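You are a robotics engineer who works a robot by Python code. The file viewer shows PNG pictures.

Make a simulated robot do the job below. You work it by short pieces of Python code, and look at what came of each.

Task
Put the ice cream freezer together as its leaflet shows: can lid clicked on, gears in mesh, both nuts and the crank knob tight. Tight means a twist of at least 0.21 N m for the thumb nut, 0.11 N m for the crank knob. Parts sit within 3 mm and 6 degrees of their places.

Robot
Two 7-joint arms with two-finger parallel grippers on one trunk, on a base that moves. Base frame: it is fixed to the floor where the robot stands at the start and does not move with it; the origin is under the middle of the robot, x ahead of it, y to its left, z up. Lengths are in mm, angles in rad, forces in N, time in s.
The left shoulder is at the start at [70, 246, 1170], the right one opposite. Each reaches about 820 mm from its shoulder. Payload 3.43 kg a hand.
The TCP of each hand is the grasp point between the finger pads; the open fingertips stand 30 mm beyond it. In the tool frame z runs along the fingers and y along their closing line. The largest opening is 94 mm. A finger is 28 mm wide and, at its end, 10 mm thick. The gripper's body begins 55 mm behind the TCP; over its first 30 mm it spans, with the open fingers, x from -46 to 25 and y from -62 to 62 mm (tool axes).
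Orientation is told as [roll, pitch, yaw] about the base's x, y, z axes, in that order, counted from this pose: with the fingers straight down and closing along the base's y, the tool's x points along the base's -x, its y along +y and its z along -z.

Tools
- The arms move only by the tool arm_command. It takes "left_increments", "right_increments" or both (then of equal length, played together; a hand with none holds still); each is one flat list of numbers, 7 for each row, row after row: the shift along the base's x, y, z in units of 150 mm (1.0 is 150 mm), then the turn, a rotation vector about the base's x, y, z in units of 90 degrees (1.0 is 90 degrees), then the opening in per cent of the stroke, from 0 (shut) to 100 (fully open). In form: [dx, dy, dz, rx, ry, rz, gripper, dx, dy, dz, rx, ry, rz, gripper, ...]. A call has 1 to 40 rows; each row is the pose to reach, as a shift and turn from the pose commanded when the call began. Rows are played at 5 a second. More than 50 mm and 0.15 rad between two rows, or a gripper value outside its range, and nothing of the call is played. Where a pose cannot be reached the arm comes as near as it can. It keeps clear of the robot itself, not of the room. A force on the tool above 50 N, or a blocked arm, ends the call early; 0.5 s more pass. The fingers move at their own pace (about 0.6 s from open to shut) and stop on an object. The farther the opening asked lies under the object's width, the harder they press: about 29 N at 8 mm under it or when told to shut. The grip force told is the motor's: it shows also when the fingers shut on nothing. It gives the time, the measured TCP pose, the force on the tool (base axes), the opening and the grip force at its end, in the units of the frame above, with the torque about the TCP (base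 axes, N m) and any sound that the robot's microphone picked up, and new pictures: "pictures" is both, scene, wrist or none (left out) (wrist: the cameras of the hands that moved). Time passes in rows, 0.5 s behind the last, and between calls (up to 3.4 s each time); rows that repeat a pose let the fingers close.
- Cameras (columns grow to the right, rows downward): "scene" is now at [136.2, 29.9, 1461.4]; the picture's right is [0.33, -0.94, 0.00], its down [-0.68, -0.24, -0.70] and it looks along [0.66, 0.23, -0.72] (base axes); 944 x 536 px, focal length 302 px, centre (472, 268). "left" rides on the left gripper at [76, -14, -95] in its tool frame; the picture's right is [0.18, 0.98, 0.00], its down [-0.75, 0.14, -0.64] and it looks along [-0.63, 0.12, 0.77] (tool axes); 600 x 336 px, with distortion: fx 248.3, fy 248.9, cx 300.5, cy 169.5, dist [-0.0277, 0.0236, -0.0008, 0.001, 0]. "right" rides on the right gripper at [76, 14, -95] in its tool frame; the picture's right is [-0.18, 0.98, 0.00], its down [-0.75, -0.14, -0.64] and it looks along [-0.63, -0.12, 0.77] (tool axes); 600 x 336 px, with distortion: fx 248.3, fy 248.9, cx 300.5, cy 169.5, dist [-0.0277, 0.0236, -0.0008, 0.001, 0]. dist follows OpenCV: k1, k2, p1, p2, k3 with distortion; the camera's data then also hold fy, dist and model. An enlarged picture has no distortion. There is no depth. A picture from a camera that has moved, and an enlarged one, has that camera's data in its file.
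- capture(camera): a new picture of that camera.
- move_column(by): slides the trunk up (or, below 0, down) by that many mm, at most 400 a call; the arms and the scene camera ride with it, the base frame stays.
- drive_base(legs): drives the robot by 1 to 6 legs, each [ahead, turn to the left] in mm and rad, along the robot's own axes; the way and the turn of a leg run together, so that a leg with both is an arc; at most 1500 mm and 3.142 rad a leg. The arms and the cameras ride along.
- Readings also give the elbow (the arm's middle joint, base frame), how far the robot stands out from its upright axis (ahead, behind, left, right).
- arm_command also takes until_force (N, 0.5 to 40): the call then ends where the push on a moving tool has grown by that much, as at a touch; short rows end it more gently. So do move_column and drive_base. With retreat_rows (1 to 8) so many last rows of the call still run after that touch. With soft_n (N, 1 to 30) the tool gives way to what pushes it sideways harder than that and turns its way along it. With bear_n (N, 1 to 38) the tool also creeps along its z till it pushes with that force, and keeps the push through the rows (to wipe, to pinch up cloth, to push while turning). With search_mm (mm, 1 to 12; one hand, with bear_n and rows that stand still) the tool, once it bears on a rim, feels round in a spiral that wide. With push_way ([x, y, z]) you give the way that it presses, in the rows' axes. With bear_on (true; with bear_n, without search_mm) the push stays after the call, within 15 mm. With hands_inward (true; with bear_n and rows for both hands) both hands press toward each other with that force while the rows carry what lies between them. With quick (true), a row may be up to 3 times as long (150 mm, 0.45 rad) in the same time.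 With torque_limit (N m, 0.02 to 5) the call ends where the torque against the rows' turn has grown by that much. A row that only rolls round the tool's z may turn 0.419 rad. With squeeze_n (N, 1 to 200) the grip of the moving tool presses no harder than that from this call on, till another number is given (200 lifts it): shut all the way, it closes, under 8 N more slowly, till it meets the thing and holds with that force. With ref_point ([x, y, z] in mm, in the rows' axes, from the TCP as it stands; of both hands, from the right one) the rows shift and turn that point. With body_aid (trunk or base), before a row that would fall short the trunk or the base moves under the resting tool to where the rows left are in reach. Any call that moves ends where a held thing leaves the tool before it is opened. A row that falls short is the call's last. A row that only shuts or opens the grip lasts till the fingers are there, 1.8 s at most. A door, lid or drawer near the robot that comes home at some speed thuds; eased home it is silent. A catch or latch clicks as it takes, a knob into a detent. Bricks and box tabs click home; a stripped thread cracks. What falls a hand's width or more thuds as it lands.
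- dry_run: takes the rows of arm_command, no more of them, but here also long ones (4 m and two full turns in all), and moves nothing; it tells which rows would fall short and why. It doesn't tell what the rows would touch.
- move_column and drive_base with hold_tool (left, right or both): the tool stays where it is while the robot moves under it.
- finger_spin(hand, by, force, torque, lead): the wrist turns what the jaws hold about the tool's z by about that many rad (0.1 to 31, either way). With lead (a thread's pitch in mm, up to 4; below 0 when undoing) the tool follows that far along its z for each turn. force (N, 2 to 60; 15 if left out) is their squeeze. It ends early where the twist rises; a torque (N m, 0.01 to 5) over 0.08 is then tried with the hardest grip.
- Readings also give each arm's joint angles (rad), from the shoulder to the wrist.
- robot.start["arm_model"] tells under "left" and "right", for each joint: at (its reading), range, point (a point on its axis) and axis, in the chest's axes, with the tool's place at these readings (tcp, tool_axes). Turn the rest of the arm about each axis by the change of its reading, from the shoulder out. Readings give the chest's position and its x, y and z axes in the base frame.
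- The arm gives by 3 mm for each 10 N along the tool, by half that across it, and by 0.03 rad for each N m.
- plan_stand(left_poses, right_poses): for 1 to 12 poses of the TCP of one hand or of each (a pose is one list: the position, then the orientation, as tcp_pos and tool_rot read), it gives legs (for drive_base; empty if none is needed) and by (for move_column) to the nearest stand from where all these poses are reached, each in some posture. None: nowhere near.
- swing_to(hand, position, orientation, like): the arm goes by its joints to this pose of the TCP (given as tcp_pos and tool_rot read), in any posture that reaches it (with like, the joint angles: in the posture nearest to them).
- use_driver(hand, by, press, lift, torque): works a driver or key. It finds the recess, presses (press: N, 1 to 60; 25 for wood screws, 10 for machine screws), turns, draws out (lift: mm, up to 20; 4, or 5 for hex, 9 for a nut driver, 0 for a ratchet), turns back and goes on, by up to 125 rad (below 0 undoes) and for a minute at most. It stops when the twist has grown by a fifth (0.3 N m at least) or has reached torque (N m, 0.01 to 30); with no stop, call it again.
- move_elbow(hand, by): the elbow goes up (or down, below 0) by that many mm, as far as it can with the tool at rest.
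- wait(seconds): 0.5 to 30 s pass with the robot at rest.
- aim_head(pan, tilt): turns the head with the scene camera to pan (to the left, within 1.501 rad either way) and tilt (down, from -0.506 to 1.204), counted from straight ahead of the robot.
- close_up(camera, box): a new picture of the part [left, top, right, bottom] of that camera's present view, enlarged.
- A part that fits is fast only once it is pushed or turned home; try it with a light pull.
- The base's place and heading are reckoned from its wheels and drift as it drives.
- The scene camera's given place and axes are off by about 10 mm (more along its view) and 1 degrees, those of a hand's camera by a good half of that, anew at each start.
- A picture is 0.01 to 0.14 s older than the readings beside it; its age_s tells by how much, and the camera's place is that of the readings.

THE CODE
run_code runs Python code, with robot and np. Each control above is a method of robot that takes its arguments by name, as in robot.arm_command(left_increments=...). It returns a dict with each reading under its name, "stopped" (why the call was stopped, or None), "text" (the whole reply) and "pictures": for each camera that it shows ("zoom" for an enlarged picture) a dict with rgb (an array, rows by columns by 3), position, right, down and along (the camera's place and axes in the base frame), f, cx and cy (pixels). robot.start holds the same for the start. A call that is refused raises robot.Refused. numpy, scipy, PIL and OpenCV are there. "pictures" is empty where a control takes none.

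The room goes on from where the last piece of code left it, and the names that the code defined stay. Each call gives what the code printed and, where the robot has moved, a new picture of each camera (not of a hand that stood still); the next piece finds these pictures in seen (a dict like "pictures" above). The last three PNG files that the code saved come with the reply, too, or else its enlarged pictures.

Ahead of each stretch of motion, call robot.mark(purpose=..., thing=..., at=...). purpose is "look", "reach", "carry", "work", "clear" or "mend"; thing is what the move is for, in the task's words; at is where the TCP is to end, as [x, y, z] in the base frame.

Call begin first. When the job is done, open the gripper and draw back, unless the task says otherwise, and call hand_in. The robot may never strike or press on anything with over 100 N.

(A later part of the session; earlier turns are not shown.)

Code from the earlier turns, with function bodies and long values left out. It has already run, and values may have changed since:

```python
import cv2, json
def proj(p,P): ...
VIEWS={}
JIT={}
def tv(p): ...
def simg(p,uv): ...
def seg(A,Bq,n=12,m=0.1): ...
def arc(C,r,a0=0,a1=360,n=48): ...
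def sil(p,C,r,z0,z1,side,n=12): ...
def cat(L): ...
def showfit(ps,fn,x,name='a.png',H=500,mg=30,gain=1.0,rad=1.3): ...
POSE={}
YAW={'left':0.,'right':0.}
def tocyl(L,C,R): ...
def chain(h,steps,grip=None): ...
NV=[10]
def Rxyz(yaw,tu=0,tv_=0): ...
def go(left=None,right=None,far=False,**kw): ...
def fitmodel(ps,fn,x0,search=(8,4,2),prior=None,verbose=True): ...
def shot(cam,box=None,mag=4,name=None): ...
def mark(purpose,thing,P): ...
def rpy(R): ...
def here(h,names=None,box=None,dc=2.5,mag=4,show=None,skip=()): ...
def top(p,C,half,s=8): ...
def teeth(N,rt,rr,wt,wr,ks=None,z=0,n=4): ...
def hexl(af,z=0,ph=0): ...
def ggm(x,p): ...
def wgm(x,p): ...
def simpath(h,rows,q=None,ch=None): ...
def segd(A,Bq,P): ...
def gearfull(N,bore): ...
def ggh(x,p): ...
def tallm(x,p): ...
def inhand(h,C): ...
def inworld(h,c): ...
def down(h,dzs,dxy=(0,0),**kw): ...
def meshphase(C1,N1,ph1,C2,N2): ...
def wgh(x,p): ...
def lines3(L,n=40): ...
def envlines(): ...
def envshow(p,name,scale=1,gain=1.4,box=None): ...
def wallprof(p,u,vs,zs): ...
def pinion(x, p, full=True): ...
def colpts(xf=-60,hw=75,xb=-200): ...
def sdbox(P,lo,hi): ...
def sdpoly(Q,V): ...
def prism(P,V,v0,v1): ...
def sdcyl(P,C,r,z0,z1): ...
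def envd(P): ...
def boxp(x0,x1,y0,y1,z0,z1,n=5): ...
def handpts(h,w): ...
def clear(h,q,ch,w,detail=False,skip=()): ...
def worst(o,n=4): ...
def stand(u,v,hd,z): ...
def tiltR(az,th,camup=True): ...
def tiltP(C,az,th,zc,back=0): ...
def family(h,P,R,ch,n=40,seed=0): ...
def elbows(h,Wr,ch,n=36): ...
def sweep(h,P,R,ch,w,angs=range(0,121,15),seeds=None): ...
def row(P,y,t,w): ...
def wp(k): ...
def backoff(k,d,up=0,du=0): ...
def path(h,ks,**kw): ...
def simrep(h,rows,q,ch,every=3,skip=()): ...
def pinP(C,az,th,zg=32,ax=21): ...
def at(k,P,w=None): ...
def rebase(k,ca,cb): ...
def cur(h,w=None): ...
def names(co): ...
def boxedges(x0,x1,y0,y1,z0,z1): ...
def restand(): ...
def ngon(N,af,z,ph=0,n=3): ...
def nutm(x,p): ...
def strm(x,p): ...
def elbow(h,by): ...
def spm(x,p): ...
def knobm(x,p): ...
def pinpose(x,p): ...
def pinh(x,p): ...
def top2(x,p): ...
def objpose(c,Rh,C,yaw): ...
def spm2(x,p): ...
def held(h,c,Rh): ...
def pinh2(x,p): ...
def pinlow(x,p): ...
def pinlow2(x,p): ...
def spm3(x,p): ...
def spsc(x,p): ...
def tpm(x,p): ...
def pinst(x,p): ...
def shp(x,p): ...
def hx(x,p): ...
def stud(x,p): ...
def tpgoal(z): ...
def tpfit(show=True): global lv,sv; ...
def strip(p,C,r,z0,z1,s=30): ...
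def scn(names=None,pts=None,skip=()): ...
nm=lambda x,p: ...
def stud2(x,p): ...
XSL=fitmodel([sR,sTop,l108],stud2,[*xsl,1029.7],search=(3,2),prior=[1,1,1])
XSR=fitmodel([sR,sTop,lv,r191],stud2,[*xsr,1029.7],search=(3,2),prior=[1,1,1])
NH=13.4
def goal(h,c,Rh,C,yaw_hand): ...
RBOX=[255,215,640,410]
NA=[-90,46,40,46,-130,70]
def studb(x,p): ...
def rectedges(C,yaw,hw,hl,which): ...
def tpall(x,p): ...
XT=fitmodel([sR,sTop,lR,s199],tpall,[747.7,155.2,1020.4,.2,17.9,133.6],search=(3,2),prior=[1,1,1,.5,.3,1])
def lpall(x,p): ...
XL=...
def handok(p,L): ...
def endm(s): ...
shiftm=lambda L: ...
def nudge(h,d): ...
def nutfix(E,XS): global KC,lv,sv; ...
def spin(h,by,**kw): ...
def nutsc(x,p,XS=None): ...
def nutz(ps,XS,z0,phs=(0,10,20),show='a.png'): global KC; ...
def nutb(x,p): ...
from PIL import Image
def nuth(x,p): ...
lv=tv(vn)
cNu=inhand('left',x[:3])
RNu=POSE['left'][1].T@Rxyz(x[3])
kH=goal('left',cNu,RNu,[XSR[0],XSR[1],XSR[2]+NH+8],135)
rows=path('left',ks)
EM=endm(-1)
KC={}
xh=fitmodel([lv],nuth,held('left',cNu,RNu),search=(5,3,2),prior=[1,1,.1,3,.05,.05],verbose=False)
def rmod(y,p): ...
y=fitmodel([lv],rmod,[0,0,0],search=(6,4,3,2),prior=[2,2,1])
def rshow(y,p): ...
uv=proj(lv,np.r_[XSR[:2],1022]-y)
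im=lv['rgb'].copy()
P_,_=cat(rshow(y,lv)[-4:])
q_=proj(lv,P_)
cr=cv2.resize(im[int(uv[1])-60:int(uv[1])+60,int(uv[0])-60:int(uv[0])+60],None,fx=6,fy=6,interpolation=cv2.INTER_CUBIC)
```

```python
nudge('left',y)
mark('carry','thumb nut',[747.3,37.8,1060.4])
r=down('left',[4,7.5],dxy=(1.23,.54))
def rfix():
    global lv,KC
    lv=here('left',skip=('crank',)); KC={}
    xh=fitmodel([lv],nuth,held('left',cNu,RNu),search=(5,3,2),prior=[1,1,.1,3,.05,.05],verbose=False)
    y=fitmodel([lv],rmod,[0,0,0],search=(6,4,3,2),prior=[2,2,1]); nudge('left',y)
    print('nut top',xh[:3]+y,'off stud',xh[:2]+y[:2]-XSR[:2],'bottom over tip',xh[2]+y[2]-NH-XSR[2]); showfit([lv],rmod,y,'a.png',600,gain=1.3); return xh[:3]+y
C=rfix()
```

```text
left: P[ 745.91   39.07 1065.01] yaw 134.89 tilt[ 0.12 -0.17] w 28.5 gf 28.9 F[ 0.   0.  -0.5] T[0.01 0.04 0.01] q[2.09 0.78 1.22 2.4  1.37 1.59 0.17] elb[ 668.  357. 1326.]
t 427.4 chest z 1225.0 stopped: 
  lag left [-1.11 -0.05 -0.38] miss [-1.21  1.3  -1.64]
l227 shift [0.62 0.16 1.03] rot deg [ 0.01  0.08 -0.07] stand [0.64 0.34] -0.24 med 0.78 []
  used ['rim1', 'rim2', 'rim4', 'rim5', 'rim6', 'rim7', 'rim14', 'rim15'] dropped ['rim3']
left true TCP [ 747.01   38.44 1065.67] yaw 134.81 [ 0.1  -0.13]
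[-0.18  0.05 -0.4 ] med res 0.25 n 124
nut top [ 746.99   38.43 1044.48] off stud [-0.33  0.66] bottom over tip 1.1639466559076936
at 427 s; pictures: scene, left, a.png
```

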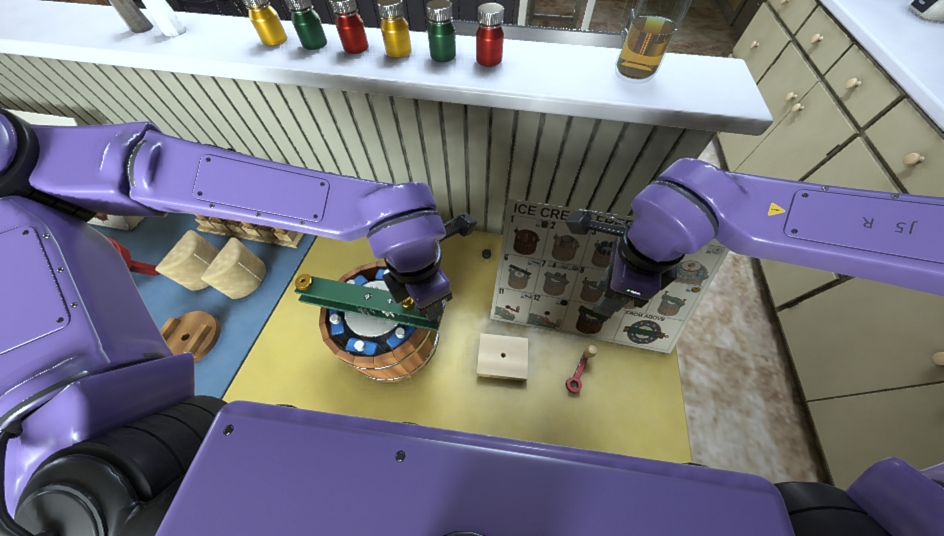

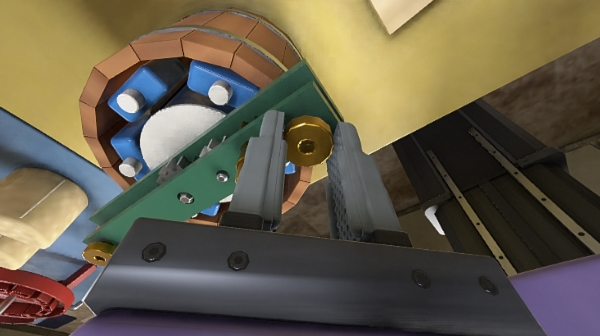

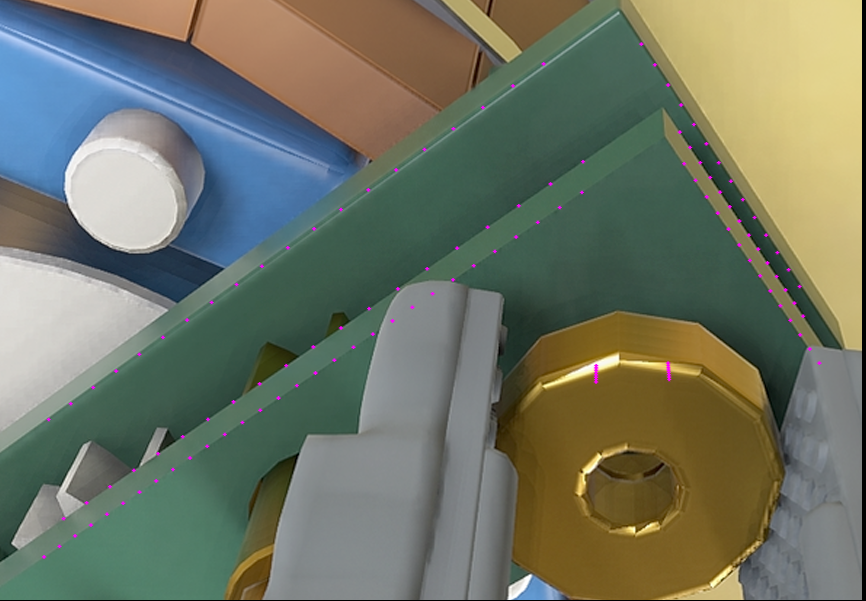

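```python
r=down('left',[0,1,2,3,4,5,6,7],dxy=(.3,-.5),until_force=3)
C=rfix()
```

```text
left: P[ 748.68   38.19 1060.58] yaw 134.86 tilt[ 0.05 -0.1 ] w 28.5 gf 29.0 F[-0.21 -1.64 -0.2 ] T[-0.1   0.01 -0.02] q[2.08 0.78 1.22 2.4  1.36 1.58 0.18] elb[ 672.  358. 1328.]
t 429.7 chest z 1223.5 stopped: stopped in row 8 (left hand): the force on the tool changed by as much as was asked; the commanded pose now li
l228 shift [-0.53 -0.51  0.91] rot deg [ 0.01  0.07 -0.06] stand [0.64 0.34] -0.24 med 0.71 []
  used ['rim1', 'rim2', 'rim4', 'rim5', 'rim6', 'rim7', 'rim14', 'rim15'] dropped ['rim3']
left true TCP [ 747.71   37.76 1060.48] yaw 134.78 [ 0.02 -0.04]
[-0.37  0.03 -0.4 ] med res 0.23 n 125
nut top [ 747.51   37.7  1039.29] off stud [ 0.19 -0.07] bottom over tip -4.030738899688004
at 430 s; pictures: scene, left, a.png
```

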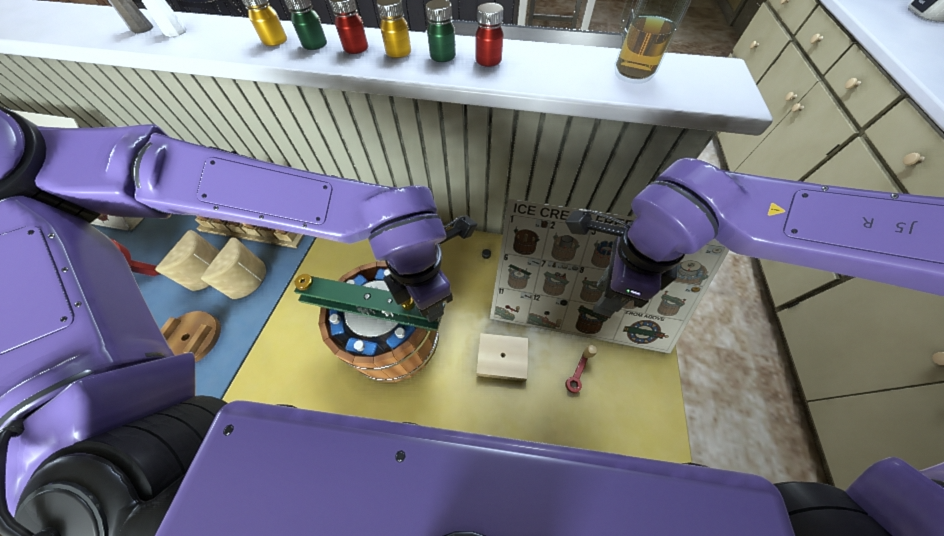

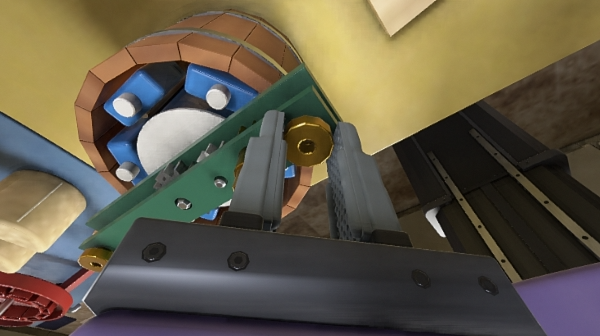

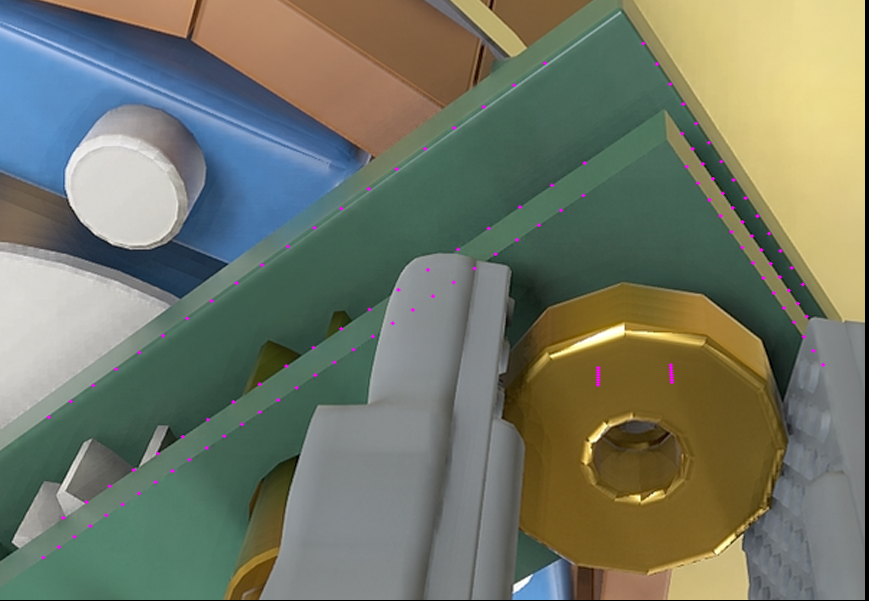

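```python
def strokes(n,first=False,y0=135,y1=45,wo=38,wc=25,P=None,last_open=False):
    k=cur('left'); out=[]
    def add(**kw):
        nonlocal k
        k=k.copy(); k[2]+=kw.get('dz',0); k[3]=kw.get('y',k[3]); k[7]=kw.get('w',k[7]); out.append(k)
    for i in range(n):
        if i==0 and first: add(dz=-.7)
        else:
            if k[7]<wo-1: add(w=wo)
            ya=k[3]; m=int(np.ceil(abs(y0-ya)/23.5))
            for j in range(m): add(y=ya+(y0-ya)*(j+1)/m)
            if i==0 and P is not None: k=k.copy(); k[:3]=P; add()
            else: add(dz=-.31+(.7 if first and i==1 else 0))
            add(w=wc)
        ya=k[3]
        for j in range(4): add(y=ya+(y1-ya)*(j+1)/4)
        add()
    if last_open: add(w=wo)
    return np.array(out)
rows=strokes(3,first=True); print(len(rows))
mark('work','thumb nut',[747.3,37.8,1059])
r=go(left=rows,torque_limit=.15)
```

```text
30
left: P[ 746.82   36.66 1059.02] yaw 45.31 tilt[0.01 0.14] w 28.5 gf 12.0 F[ 0.34 -0.24 -0.1 ] T[-0.   -0.01  0.04] q[ 2.15  0.75  1.14  2.39  1.42  1.5  -1.37] elb[ 671.  350. 1346.]
t 437.5 chest z 1225.1 stopped: 
  lag left [-0.51 -1.12 -0.44] miss [-0.51 -1.12 -0.44]
at 437 s; pictures: scene, left
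```

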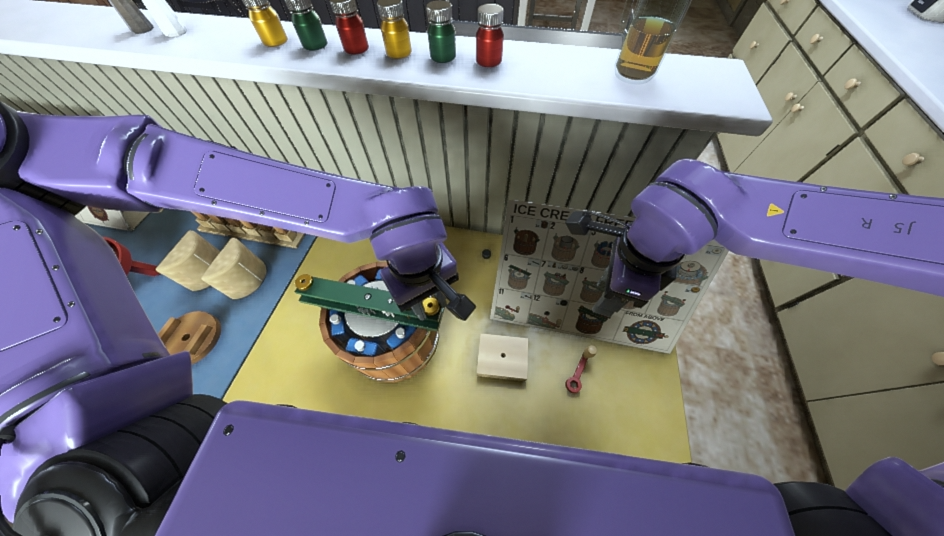

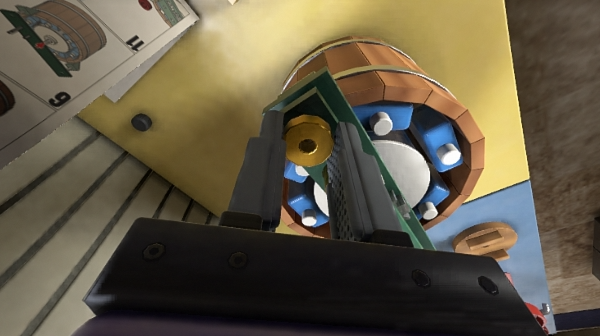

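```python
print(NA)
sv=scn(); xr=nutz([sv],XSR,1038.4)
xl=nutz([sv],XSL,1034.2,show='b.png')
```

```text
[-90, 46, 40, 46, -130, 70]
s229 shift [ 0.09  0.06 -0.05] rot deg [ 0.01 -0.02 -0.03] stand [0.64 0.34] -0.24 med 1.23 []
  used ['crank', 'rim5', 'rim6', 'rim7', 'rim10', 'rim11', 'rim12', 'rim13', 'rim14', 'rim15', 'rim16'] dropped []
nut z, phase, centre [1037.96   17.06  747.33   37.75]
nut z, phase, centre [1034.43   23.83  747.38  273.58]
at 437 s; pictures: a.png, b.png
```

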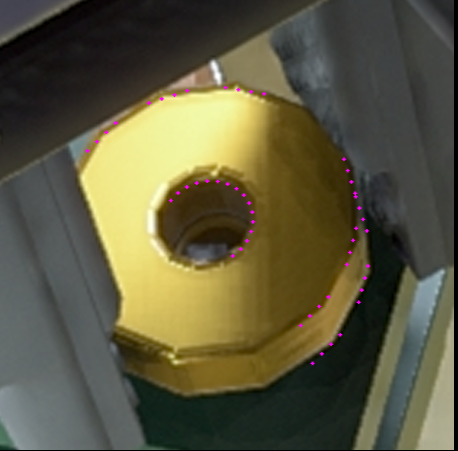

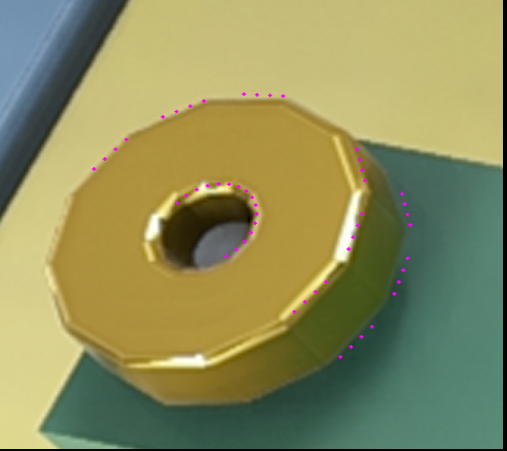

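```python
s3=sv
for i in range(2):
    r=go(left=strokes(3),torque_limit=.15)
    if r['stopped']: break
sv=scn()
def crop(p,C,h=22):
    uv=proj(p,C); m=h*p['f']/np.linalg.norm(C-p['position']); return cv2.getRectSubPix(p['rgb'],(int(2*m),int(2*m)),(float(uv[0]),float(uv[1])))
def nutdz(pa,pb,XS,z):
    C=np.r_[XS[:2],z]; best=[]
    G=np.array([[x_,y_,0] for x_ in np.arange(-14,14,.5) for y_ in np.arange(-14,14,.5) if 4<np.hypot(x_,y_)<6.0 ])
    a=simg(pa,proj(pa,C+G))
    for dz in np.arange(-6,2,.05): best.append((np.abs(simg(pb,proj(pb,C+G+[0,0,dz]))-a).mean(),dz))
    return min(best)
print(nutdz(s3,sv,XSR,1038.5))
Image.fromarray(cv2.resize(np.hstack([crop(s3,np.r_[XSR[:2],1036]),crop(sv,np.r_[XSR[:2],1036])]),None,fx=3,fy=3,interpolation=cv2.INTER_CUBIC)).save('a.png')
```

```text
left: P[ 747.97   38.1  1058.91] yaw 44.96 tilt[0.14 0.  ] w 28.6 gf 11.9 F[ 1.2  -0.79  0.  ] T[0.01 0.02 0.05] q[ 2.16  0.74  1.13  2.39  1.43  1.5  -1.38] elb[ 671.  350. 1346.]
t 447.4 chest z 1223.9 stopped: 
  lag left [0.64 0.31 0.38] miss [1.15 1.43 0.82]
left: P[ 749.33   37.37 1057.28] yaw 44.83 tilt[ 0.11 -0.18] w 28.6 gf 13.6 F[4.64 0.34 0.9 ] T[ 0.02 -0.11  0.04] q[ 2.16  0.74  1.13  2.39  1.42  1.5  -1.37] elb[ 667.  350. 1348.]
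t 457.5 chest z 1226.2 stopped: 
  lag left [ 2.   -0.41 -0.32] miss [ 1.36 -0.73 -0.7 ]
s230 shift [-0.13  0.28  0.18] rot deg [ 0.02  0.   -0.05] stand [0.64 0.34] -0.24 med 2.27 []
  used ['crank', 'rim5', 'rim6', 'rim7', 'rim10', 'rim11', 'rim12', 'rim13', 'rim14', 'rim15', 'rim16'] dropped []
(np.float32(16.959652), np.float64(-0.5500000000000194))
at 457 s; pictures: scene, a.png
```

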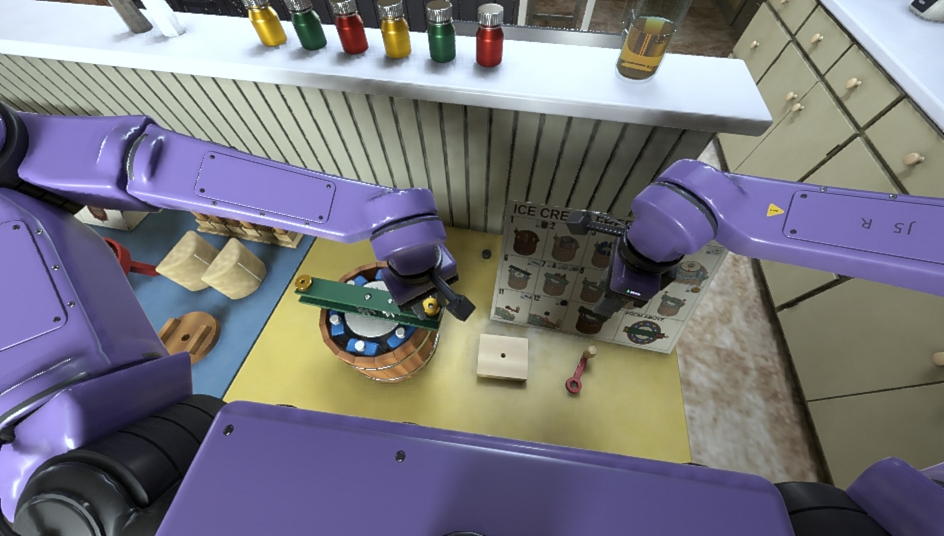

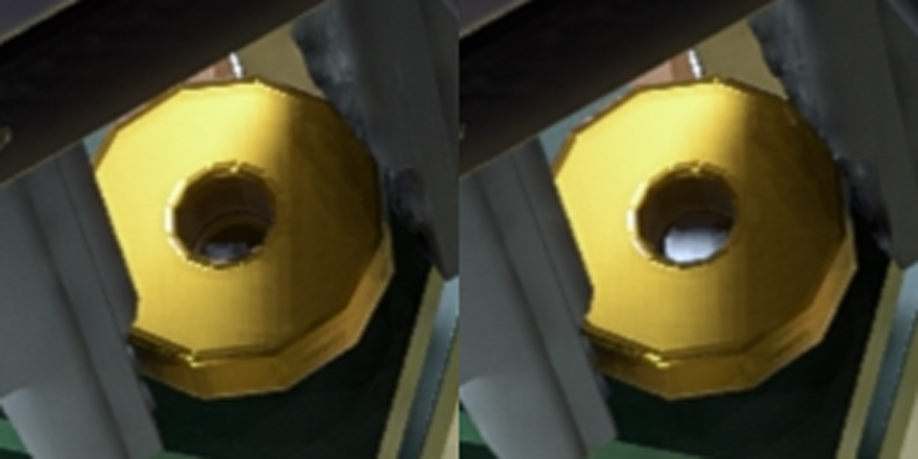

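```python
def shift2(pa,pb,C,r=8,rng=4):
    G=np.array([[x_,y_,0] for x_ in np.arange(-r,r,.7) for y_ in np.arange(-r,r,.7)]); C=np.array(C,float)
    a=simg(pa,proj(pa,C+G)); a=a-a.mean(0)
    def f(d):
        b=simg(pb,proj(pb,C+G+[d[0],d[1],0])); return np.abs(b-b.mean(0)-a).mean()
    from scipy.optimize import minimize
    d0=min([(f((i,j)),i,j) for i in np.arange(-rng,rng+.1,.5) for j in np.arange(-rng,rng+.1,.5)])[1:]
    o=minimize(f,d0,method='Nelder-Mead',options=dict(xatol=.02,fatol=.001,initial_simplex=np.array([d0,np.add(d0,(.3,0)),np.add(d0,(0,.3))]))); return o.x.round(2),round(float(o.fun),1)
REF={'crank':([724.7,-263.4,812.6],18),'knob':([1021.6,-13.1,815],16),'blockhole':([745,-104,830],14),'leftnut':([747.4,273.5,1034],14),'pin mid':([747.5,155.5,1025],8),'plate corner':([729.6,289,1020.7],6),'plateR':([729.7,60,1020.7],6)}
for n,(C_,r_) in REF.items(): print(n,shift2(s3,sv,C_,r_))
print(s3['position'],sv['position'])
print(RBOX, [k for k in VIEWS if k.startswith('s')][-12:])
```

```text
crank (array([-0.41,  0.27]), 1.3)
knob (array([-0.26,  0.27]), 0.7)
blockhole (array([-0.35,  0.3 ]), 0.6)
leftnut (array([-0.33,  0.28]), 1.3)
pin mid (array([0.2 , 0.25]), 1.7)
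plate corner (array([-0.42,  0.25]), 0.7)
plateR (array([0.71, 0.33]), 3.5)
[ 560.37  -80.19 1504.26] [ 561.34  -79.69 1504.5 ]
[255, 215, 640, 410] ['s201', 's208', 's209', 's211', 's213', 's215', 's216', 's217', 's219', 's226', 's229', 's230']
at 457 s; pictures: none, as the robot has not moved
```

```python
r=go(left=strokes(3,P=POSE['left'][0]+[1.3,.1,-.31]),torque_limit=.15)
if not r['stopped']:
    print('---'); r=go(left=strokes(3),torque_limit=.15)
print(r['stopped'])
```

```text
left: P[ 749.4    37.64 1057.21] yaw 44.81 tilt[-0.01  0.23] w 29.0 gf 13.2 F[ 3.49  0.14 -0.6 ] T[ 0.06 -0.    0.02] q[ 2.17  0.74  1.12  2.39  1.43  1.49 -1.38] elb[ 669.  350. 1342.]
t 468.0 chest z 1226.4 stopped: 
  lag left [ 0.76 -0.24  0.54] miss [-1.24  0.17  0.86]
---
left: P[ 749.44   37.69 1056.24] yaw 44.99 tilt[ 0.2 -0. ] w 29.3 gf 14.3 F[5.06 0.61 0.4 ] T[ 0.07 -0.04  0.04] q[ 2.18  0.73  1.11  2.39  1.44  1.48 -1.37] elb[ 668.  349. 1349.]
t 477.9 chest z 1225.7 stopped: 
  lag left [ 0.81 -0.2   0.51] miss [ 0.04  0.05 -0.04]
None
at 478 s; pictures: scene
```

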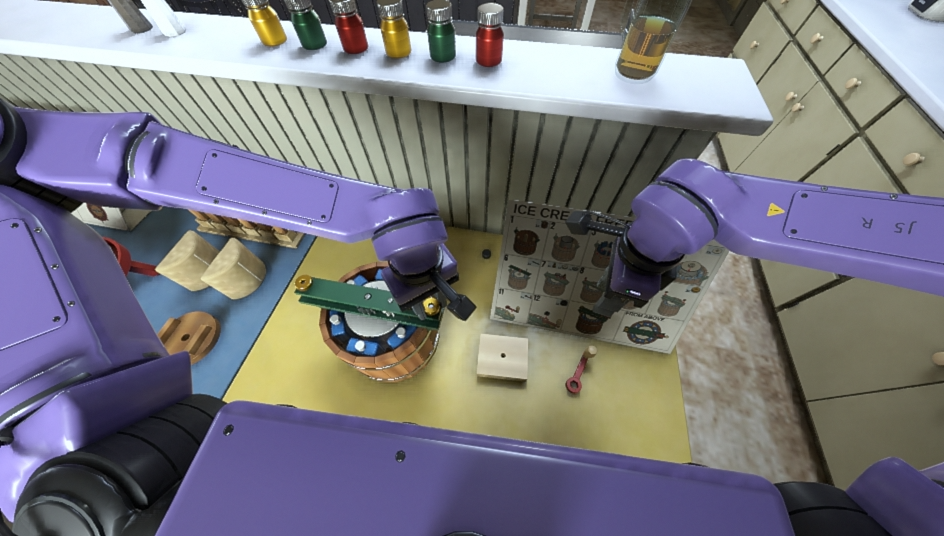

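```python
def scn2():
    NV[0]+=1; vn='s%d'%NV[0]; shot('scene',RBOX,6,vn); JIT[vn]=JIT[s3['name']].copy(); return tv(vn)
s15=scn2()
REF['rimfront']=([840,100,971],8); REF['rimback']=([650,160,971],8)
for n,(C_,r_) in REF.items(): print(n,shift2(s3,s15,C_,r_))
Image.fromarray(cv2.resize(np.hstack([crop(p,np.r_[XSR[:2],1036],30) for p in (s3,sv,s15)]),None,fx=2,fy=2,interpolation=cv2.INTER_CUBIC)).save('a.png')
l15=shot('left',[230,70,390,200],6,'lz'); Image.fromarray(l15['rgb']).save('b.png')
```

```text
crank (array([0.13, 0.01]), 1.3)
knob (array([0.15, 0.06]), 0.7)
blockhole (array([0.12, 0.01]), 0.6)
leftnut (array([-0.39, -0.42]), 1.5)
pin mid (array([ 0.83, -0.39]), 1.9)
plate corner (array([-0.55, -0.57]), 0.9)
plateR (array([ 1.85, -0.09]), 4.4)
rimfront (array([-0.28, -2.4 ]), 1.1)
rimback (array([ 0.8 , -1.45]), 1.2)
Traceback (most recent call last):
  File "code230", line 6, in <module>
    Image.fromarray(cv2.resize(np.hstack([crop(p,np.r_[XSR[:2],1036],30) for p in (s3,sv,s15)]),None,fx=2,fy=2,interpolation=cv2.INTER_CUBIC)).save('a.png')
                               ~~~~~~~~~^^^^^^^^^^^^^^^^^^^^^^^^^^^^^^^^^^^^^^^^^^^^^^^^^^^^^^^
ValueError: all the input array dimensions except for the concatenation axis must match exactly, but along dimension 0, the array at index 0 has size 209 and the array at index 2 has size 210
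at 478 s; pictures: 2643_zoom.png, 2644_zoom.png, 2645_zoom.png
```

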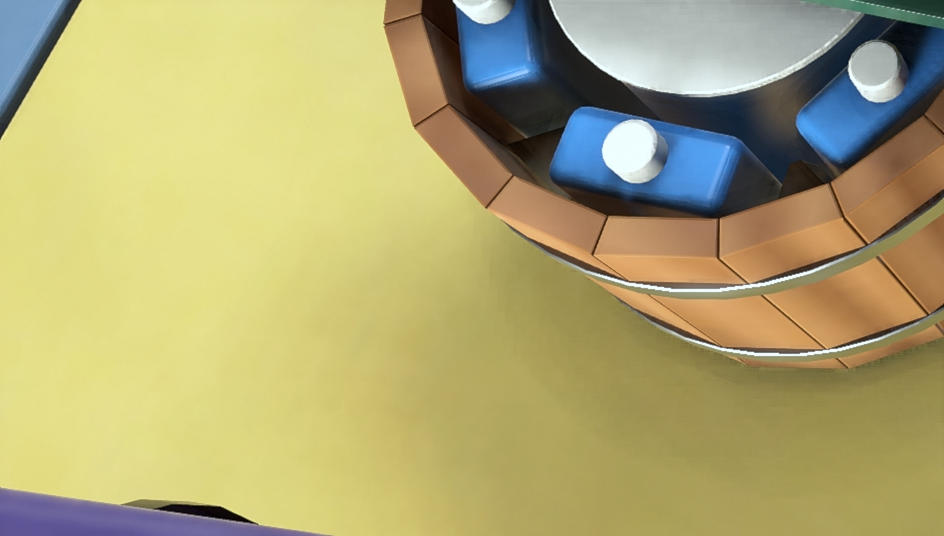

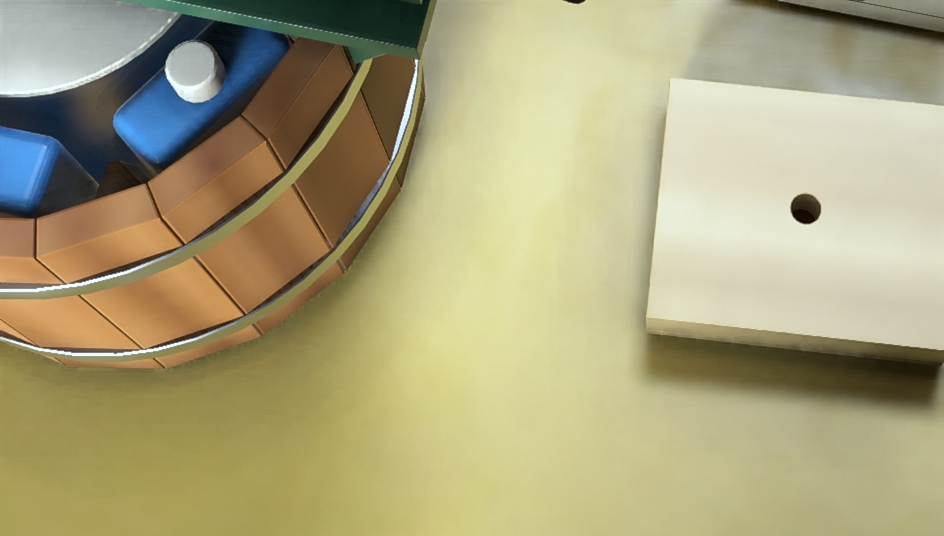

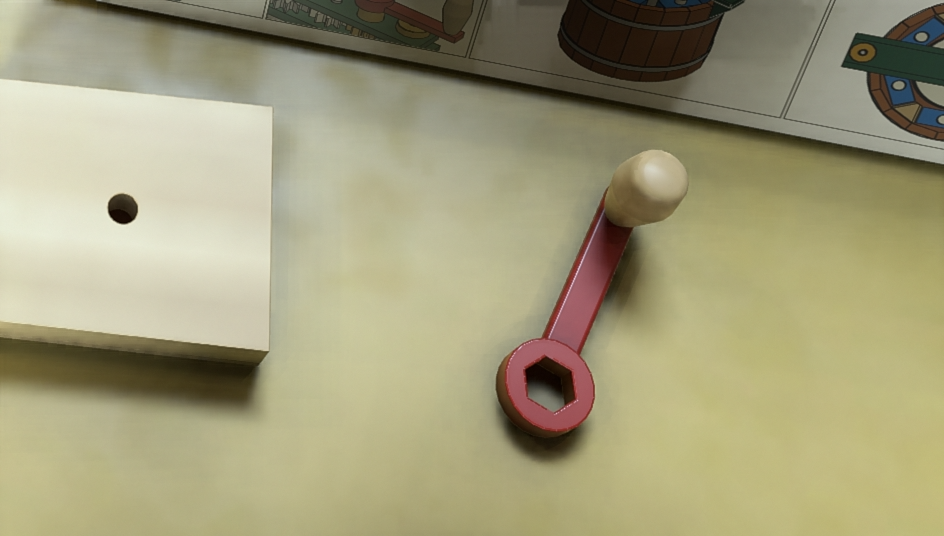

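```python
def crop(p,C,h=22,n=420):
    uv=proj(p,C); m=h*p['f']/np.linalg.norm(C-p['position']); return cv2.resize(cv2.getRectSubPix(p['rgb'],(int(2*m),int(2*m)),(float(uv[0]),float(uv[1]))),(n,n),interpolation=cv2.INTER_CUBIC)
Image.fromarray(np.hstack([crop(p,np.r_[XSR[:2],1036],28) for p in (s3,sv,s15)])).save('a.png')
l15=shot('left',[230,70,390,200],6,'lz'); Image.fromarray(l15['rgb']).save('b.png')
```

```text
at 478 s; pictures: a.png, b.png
```

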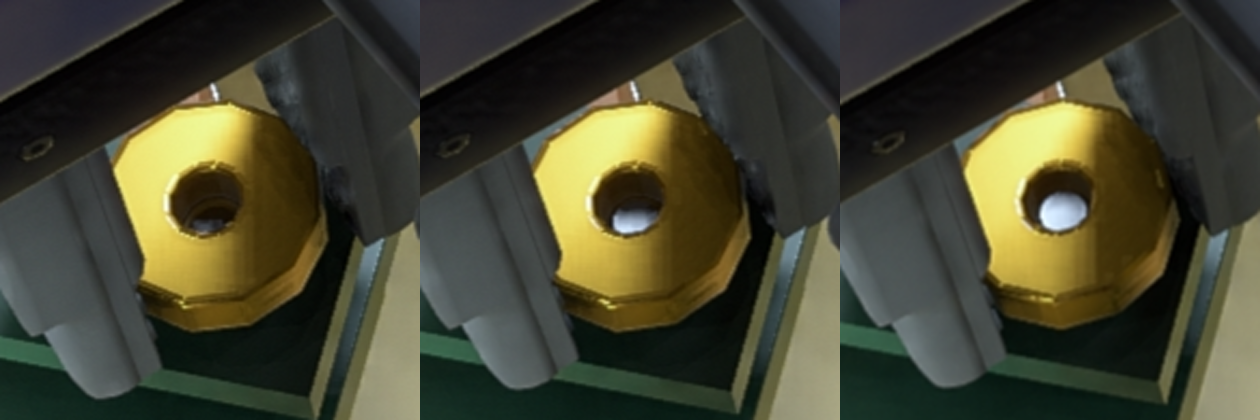

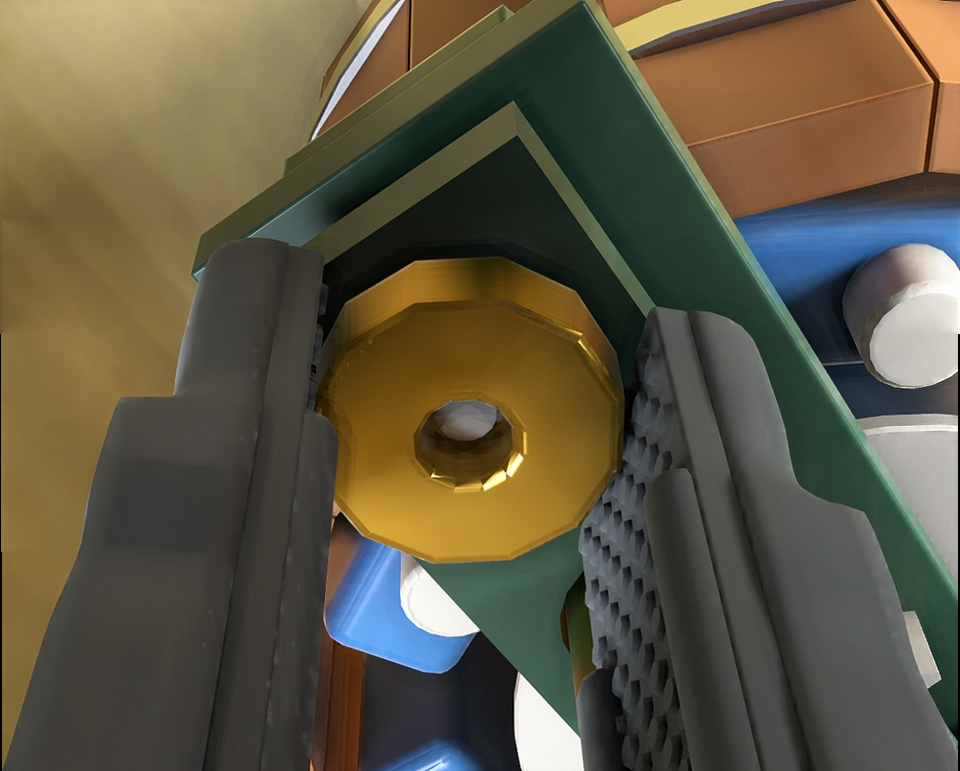

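```python
r=go(left=strokes(3,P=POSE['left'][0]+[0,0,-.6]),torque_limit=.15)
print(r['stopped'])
```

```text
left: P[ 748.36   36.93 1054.67] yaw 84.18 tilt[-0.13 -0.02] w 28.8 gf 13.3 F[ 0.73 -2.54  0.3 ] T[-0.02 -0.02 -0.24] q[ 2.16  0.74  1.12  2.39  1.42  1.48 -0.68] elb[ 671.  351. 1344.]
t 485.4 chest z 1226.1 stopped: stopped in row 23 (left hand): the torque grew by the amount asked; the commanded pose is now the measured one
stopped in row 23 (left hand): the torque grew by the amount asked; the commanded pose is now the measured one
at 485 s; pictures: scene, left
```

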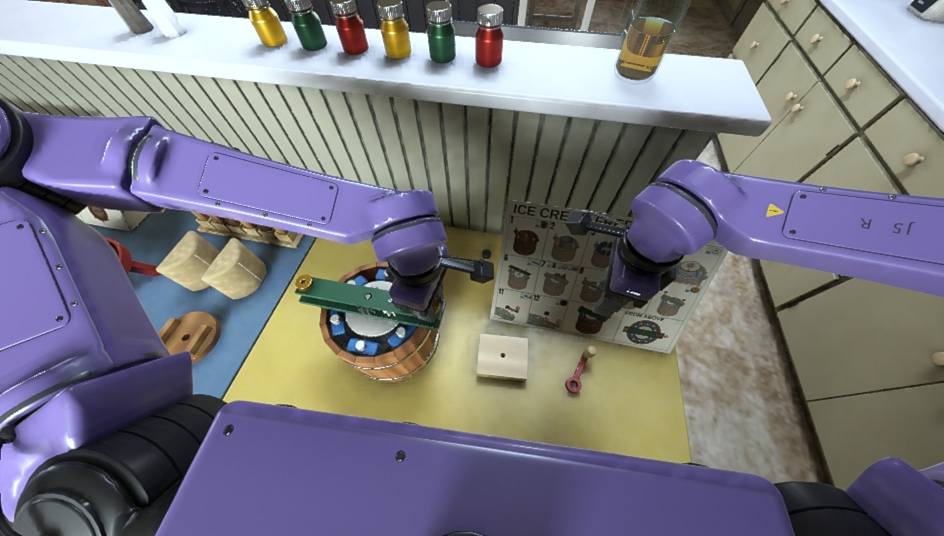

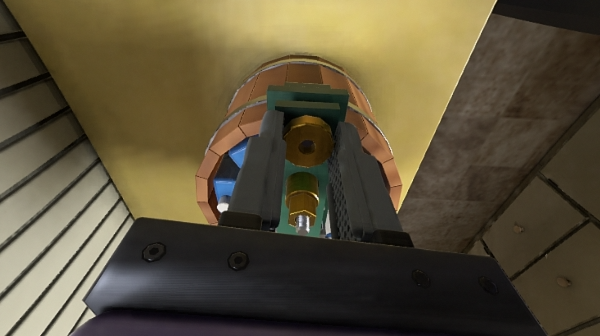

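```python
r=go(left=chain('left',[([0,0,0],1,-.6,0),([0,0,0],2,-1.0),([0,0,0],2)]))
for i in range(4):
    tz=r['left_ft_torque'][2]
    if tz>.3: break
    r=go(left=chain('left',[([0,0,0],1,-max(.5,(.36-tz)*3.2)),([0,0,0],2)]))
```

```text
left: P[ 748.36   36.39 1054.89] yaw 84.57 tilt[-0.22 -0.1 ] w 28.4 gf 27.4 F[-0.06 -5.66 -0.9 ] T[-0.06 -0.06  0.14] q[ 2.16  0.74  1.12  2.39  1.42  1.48 -0.68] elb[ 671.  352. 1342.]
t 486.6 chest z 1225.3 stopped:  left_mean force: [1.51, -3.03, 0.2] right_mean force: [-0.43, 0.54, -0.06]
  lag left [-0.   -0.54  0.22] miss [-0.   -0.54  0.22]
left: P[ 748.02   37.32 1054.98] yaw 83.79 tilt[-0.13  0.04] w 28.4 gf 27.1 F[ 1.13 -5.37  0.9 ] T[-0.08 -0.03  0.15] q[ 2.16  0.74  1.12  2.39  1.42  1.48 -0.69] elb[ 669.  353. 1342.]
t 487.3 chest z 1225.4 stopped:  left_mean force: [2.7, -3.87, -0.11] right_mean force: [-0.2, -0.09, -0.44]
  lag left [-0.33  0.4   0.3 ] miss [-0.33  0.93  0.08]
left: P[ 748.58   36.74 1055.03] yaw 83.16 tilt[-0.19  0.07] w 28.4 gf 27.5 F[ 1.56 -2.33 -0.7 ] T[-0.06 -0.03  0.28] q[ 2.16  0.74  1.12  2.39  1.42  1.48 -0.7 ] elb[ 670.  352. 1342.]
t 488.0 chest z 1225.7 stopped:  left_mean force: [1.76, -3.23, -0.39] right_mean force: [-0.44, -0.06, 0.16]
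  lag left [ 0.22 -0.19  0.36] miss [ 0.56 -0.59  0.05]
left: P[ 748.53   37.52 1054.23] yaw 82.67 tilt[-0.14  0.1 ] w 28.4 gf 27.5 F[ 0.04 -3.77  0.5 ] T[ 0.02 -0.07  0.21] q[ 2.16  0.74  1.12  2.39  1.42  1.48 -0.71] elb[ 671.  350. 1343.]
t 488.7 chest z 1225.7 stopped:  left_mean force: [1.69, -2.25, 0.03] right_mean force: [0.21, 0.17, -0.04]
  lag left [ 0.17  0.6  -0.44] miss [-0.05  0.79 -0.8 ]
left: P[ 748.84   36.89 1055.17] yaw 82.45 tilt[-0.2   0.14] w 28.4 gf 27.2 F[ 1.   -2.11 -0.4 ] T[-0.02  0.11  0.08] q[ 2.16  0.74  1.12  2.39  1.42  1.48 -0.72] elb[ 671.  350. 1343.]
t 489.4 chest z 1225.7 stopped:  left_mean force: [1.9, -2.74, 0.5] right_mean force: [0.41, -0.07, -0.11]
  lag left [ 0.48 -0.03  0.5 ] miss [ 0.31 -0.63  0.94]
at 489 s; pictures: scene
```

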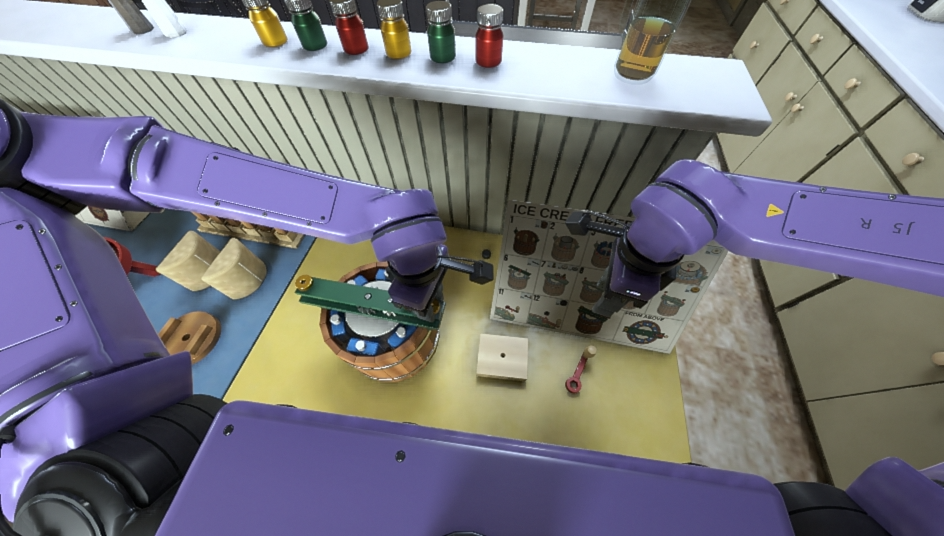

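```python
r=go(left=chain('left',[([0,0,0],4,-6)]))
print(r['text'].split('\n')[-3:])
```

```text
left: P[ 748.46   37.74 1054.7 ] yaw 76.89 tilt[-0.16 -0.17] w 28.5 gf 27.3 F[ 2.4  -2.65 -0.8 ] T[-0.03 -0.04  0.43] q[ 2.16  0.74  1.11  2.39  1.42  1.47 -0.81] elb[ 668.  353. 1345.]
t 490.6 chest z 1225.7 stopped: 
  lag left [0.1  0.81 0.03] miss [-0.38  0.84 -0.47]
['chest position: [445.2, 70.4, 1225.7]', 'chest axes: [[0.894, 0.4481, -0.0005], [-0.4481, 0.894, 0.0005], [0.0006, -0.0002, 1.0]]', 'head pan, tilt: [0.12, 1.028]']
at 491 s; pictures: scene, left
```

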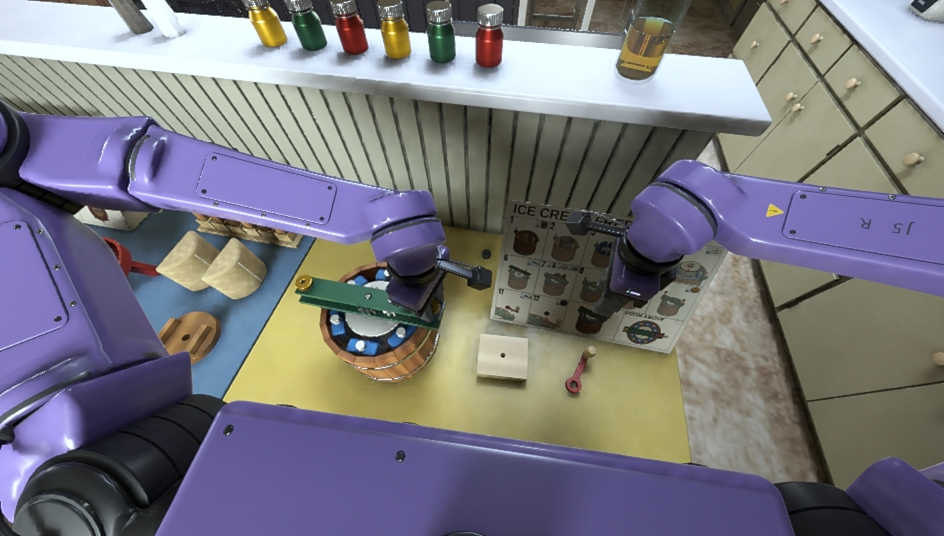

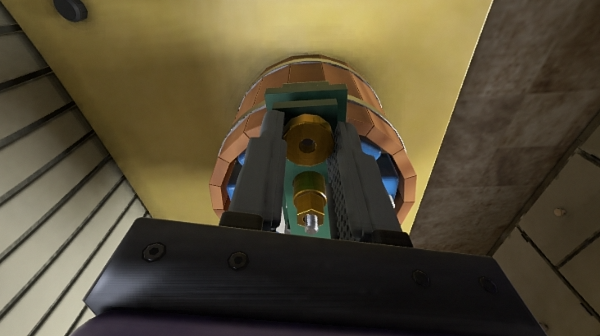

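```python
p=robot.capture(camera='right')['pictures']['right']; Image.fromarray(cv2.resize(p['rgb'],None,fx=2,fy=2)).save('a.png')
z=shot('scene',[490,275,700,360],6,'tmp'); Image.fromarray(z['rgb']).save('b.png')
print(POSE['right'][0],YAW['right'])
```

```text
[ 811.74 -241.04 1081.79] -98.11264170497466
at 491 s; pictures: a.png, b.png
```

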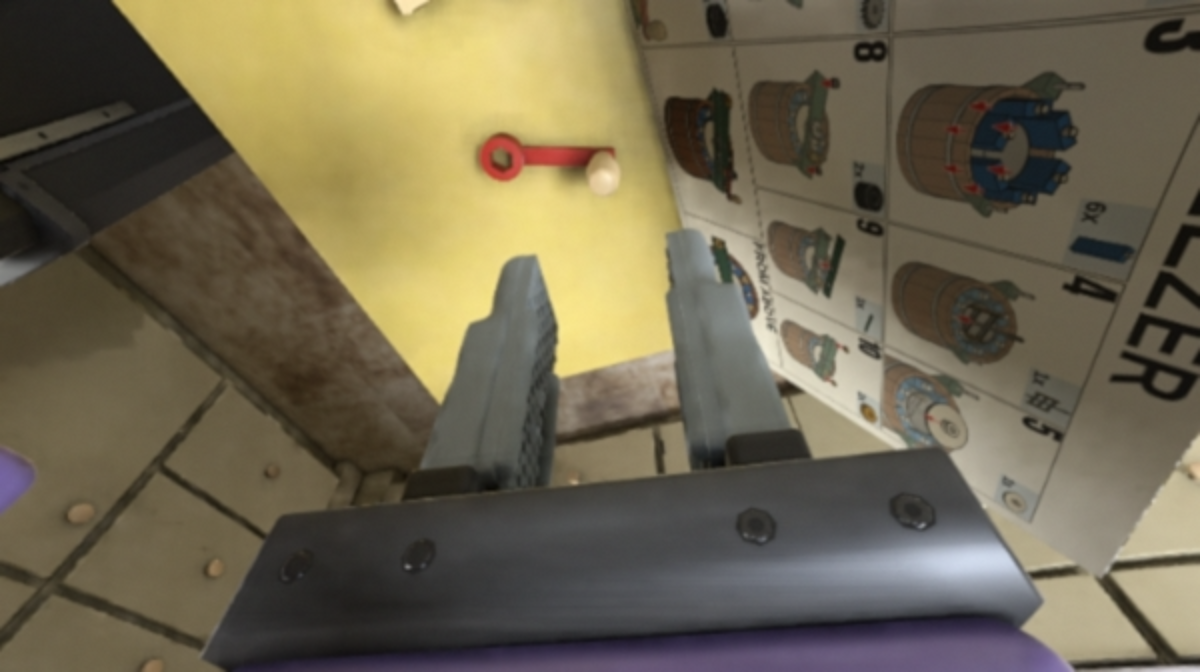

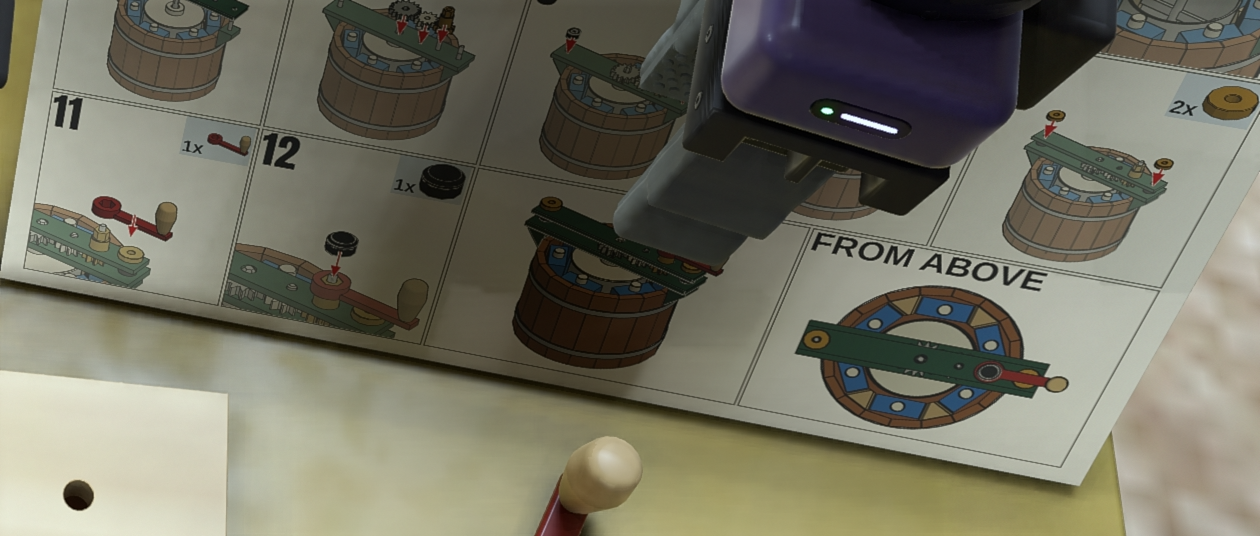

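```python
sC=scn2()
rC=here('right',names=['crank'],box=[215,40,335,120],mag=6,dc=4)
Image.fromarray(cv2.resize(rC['rgb'],None,fx=1.5,fy=1.5,interpolation=cv2.INTER_CUBIC)).save('a.png')
Image.fromarray(crop(sC,np.array([770,-272,820.]),85,900)).save('b.png')
```

```text
r233 shift [ 0.37  0.16 -0.15] rot deg [ 0.01 -0.02  0.  ] stand [0.64 0.34] -0.24 med 0.07 []
  used ['crank'] dropped []
right true TCP [ 812.03 -240.88 1082.68] yaw -98.01 [ 0.31 -0.38]
at 491 s; pictures: a.png, b.png
```

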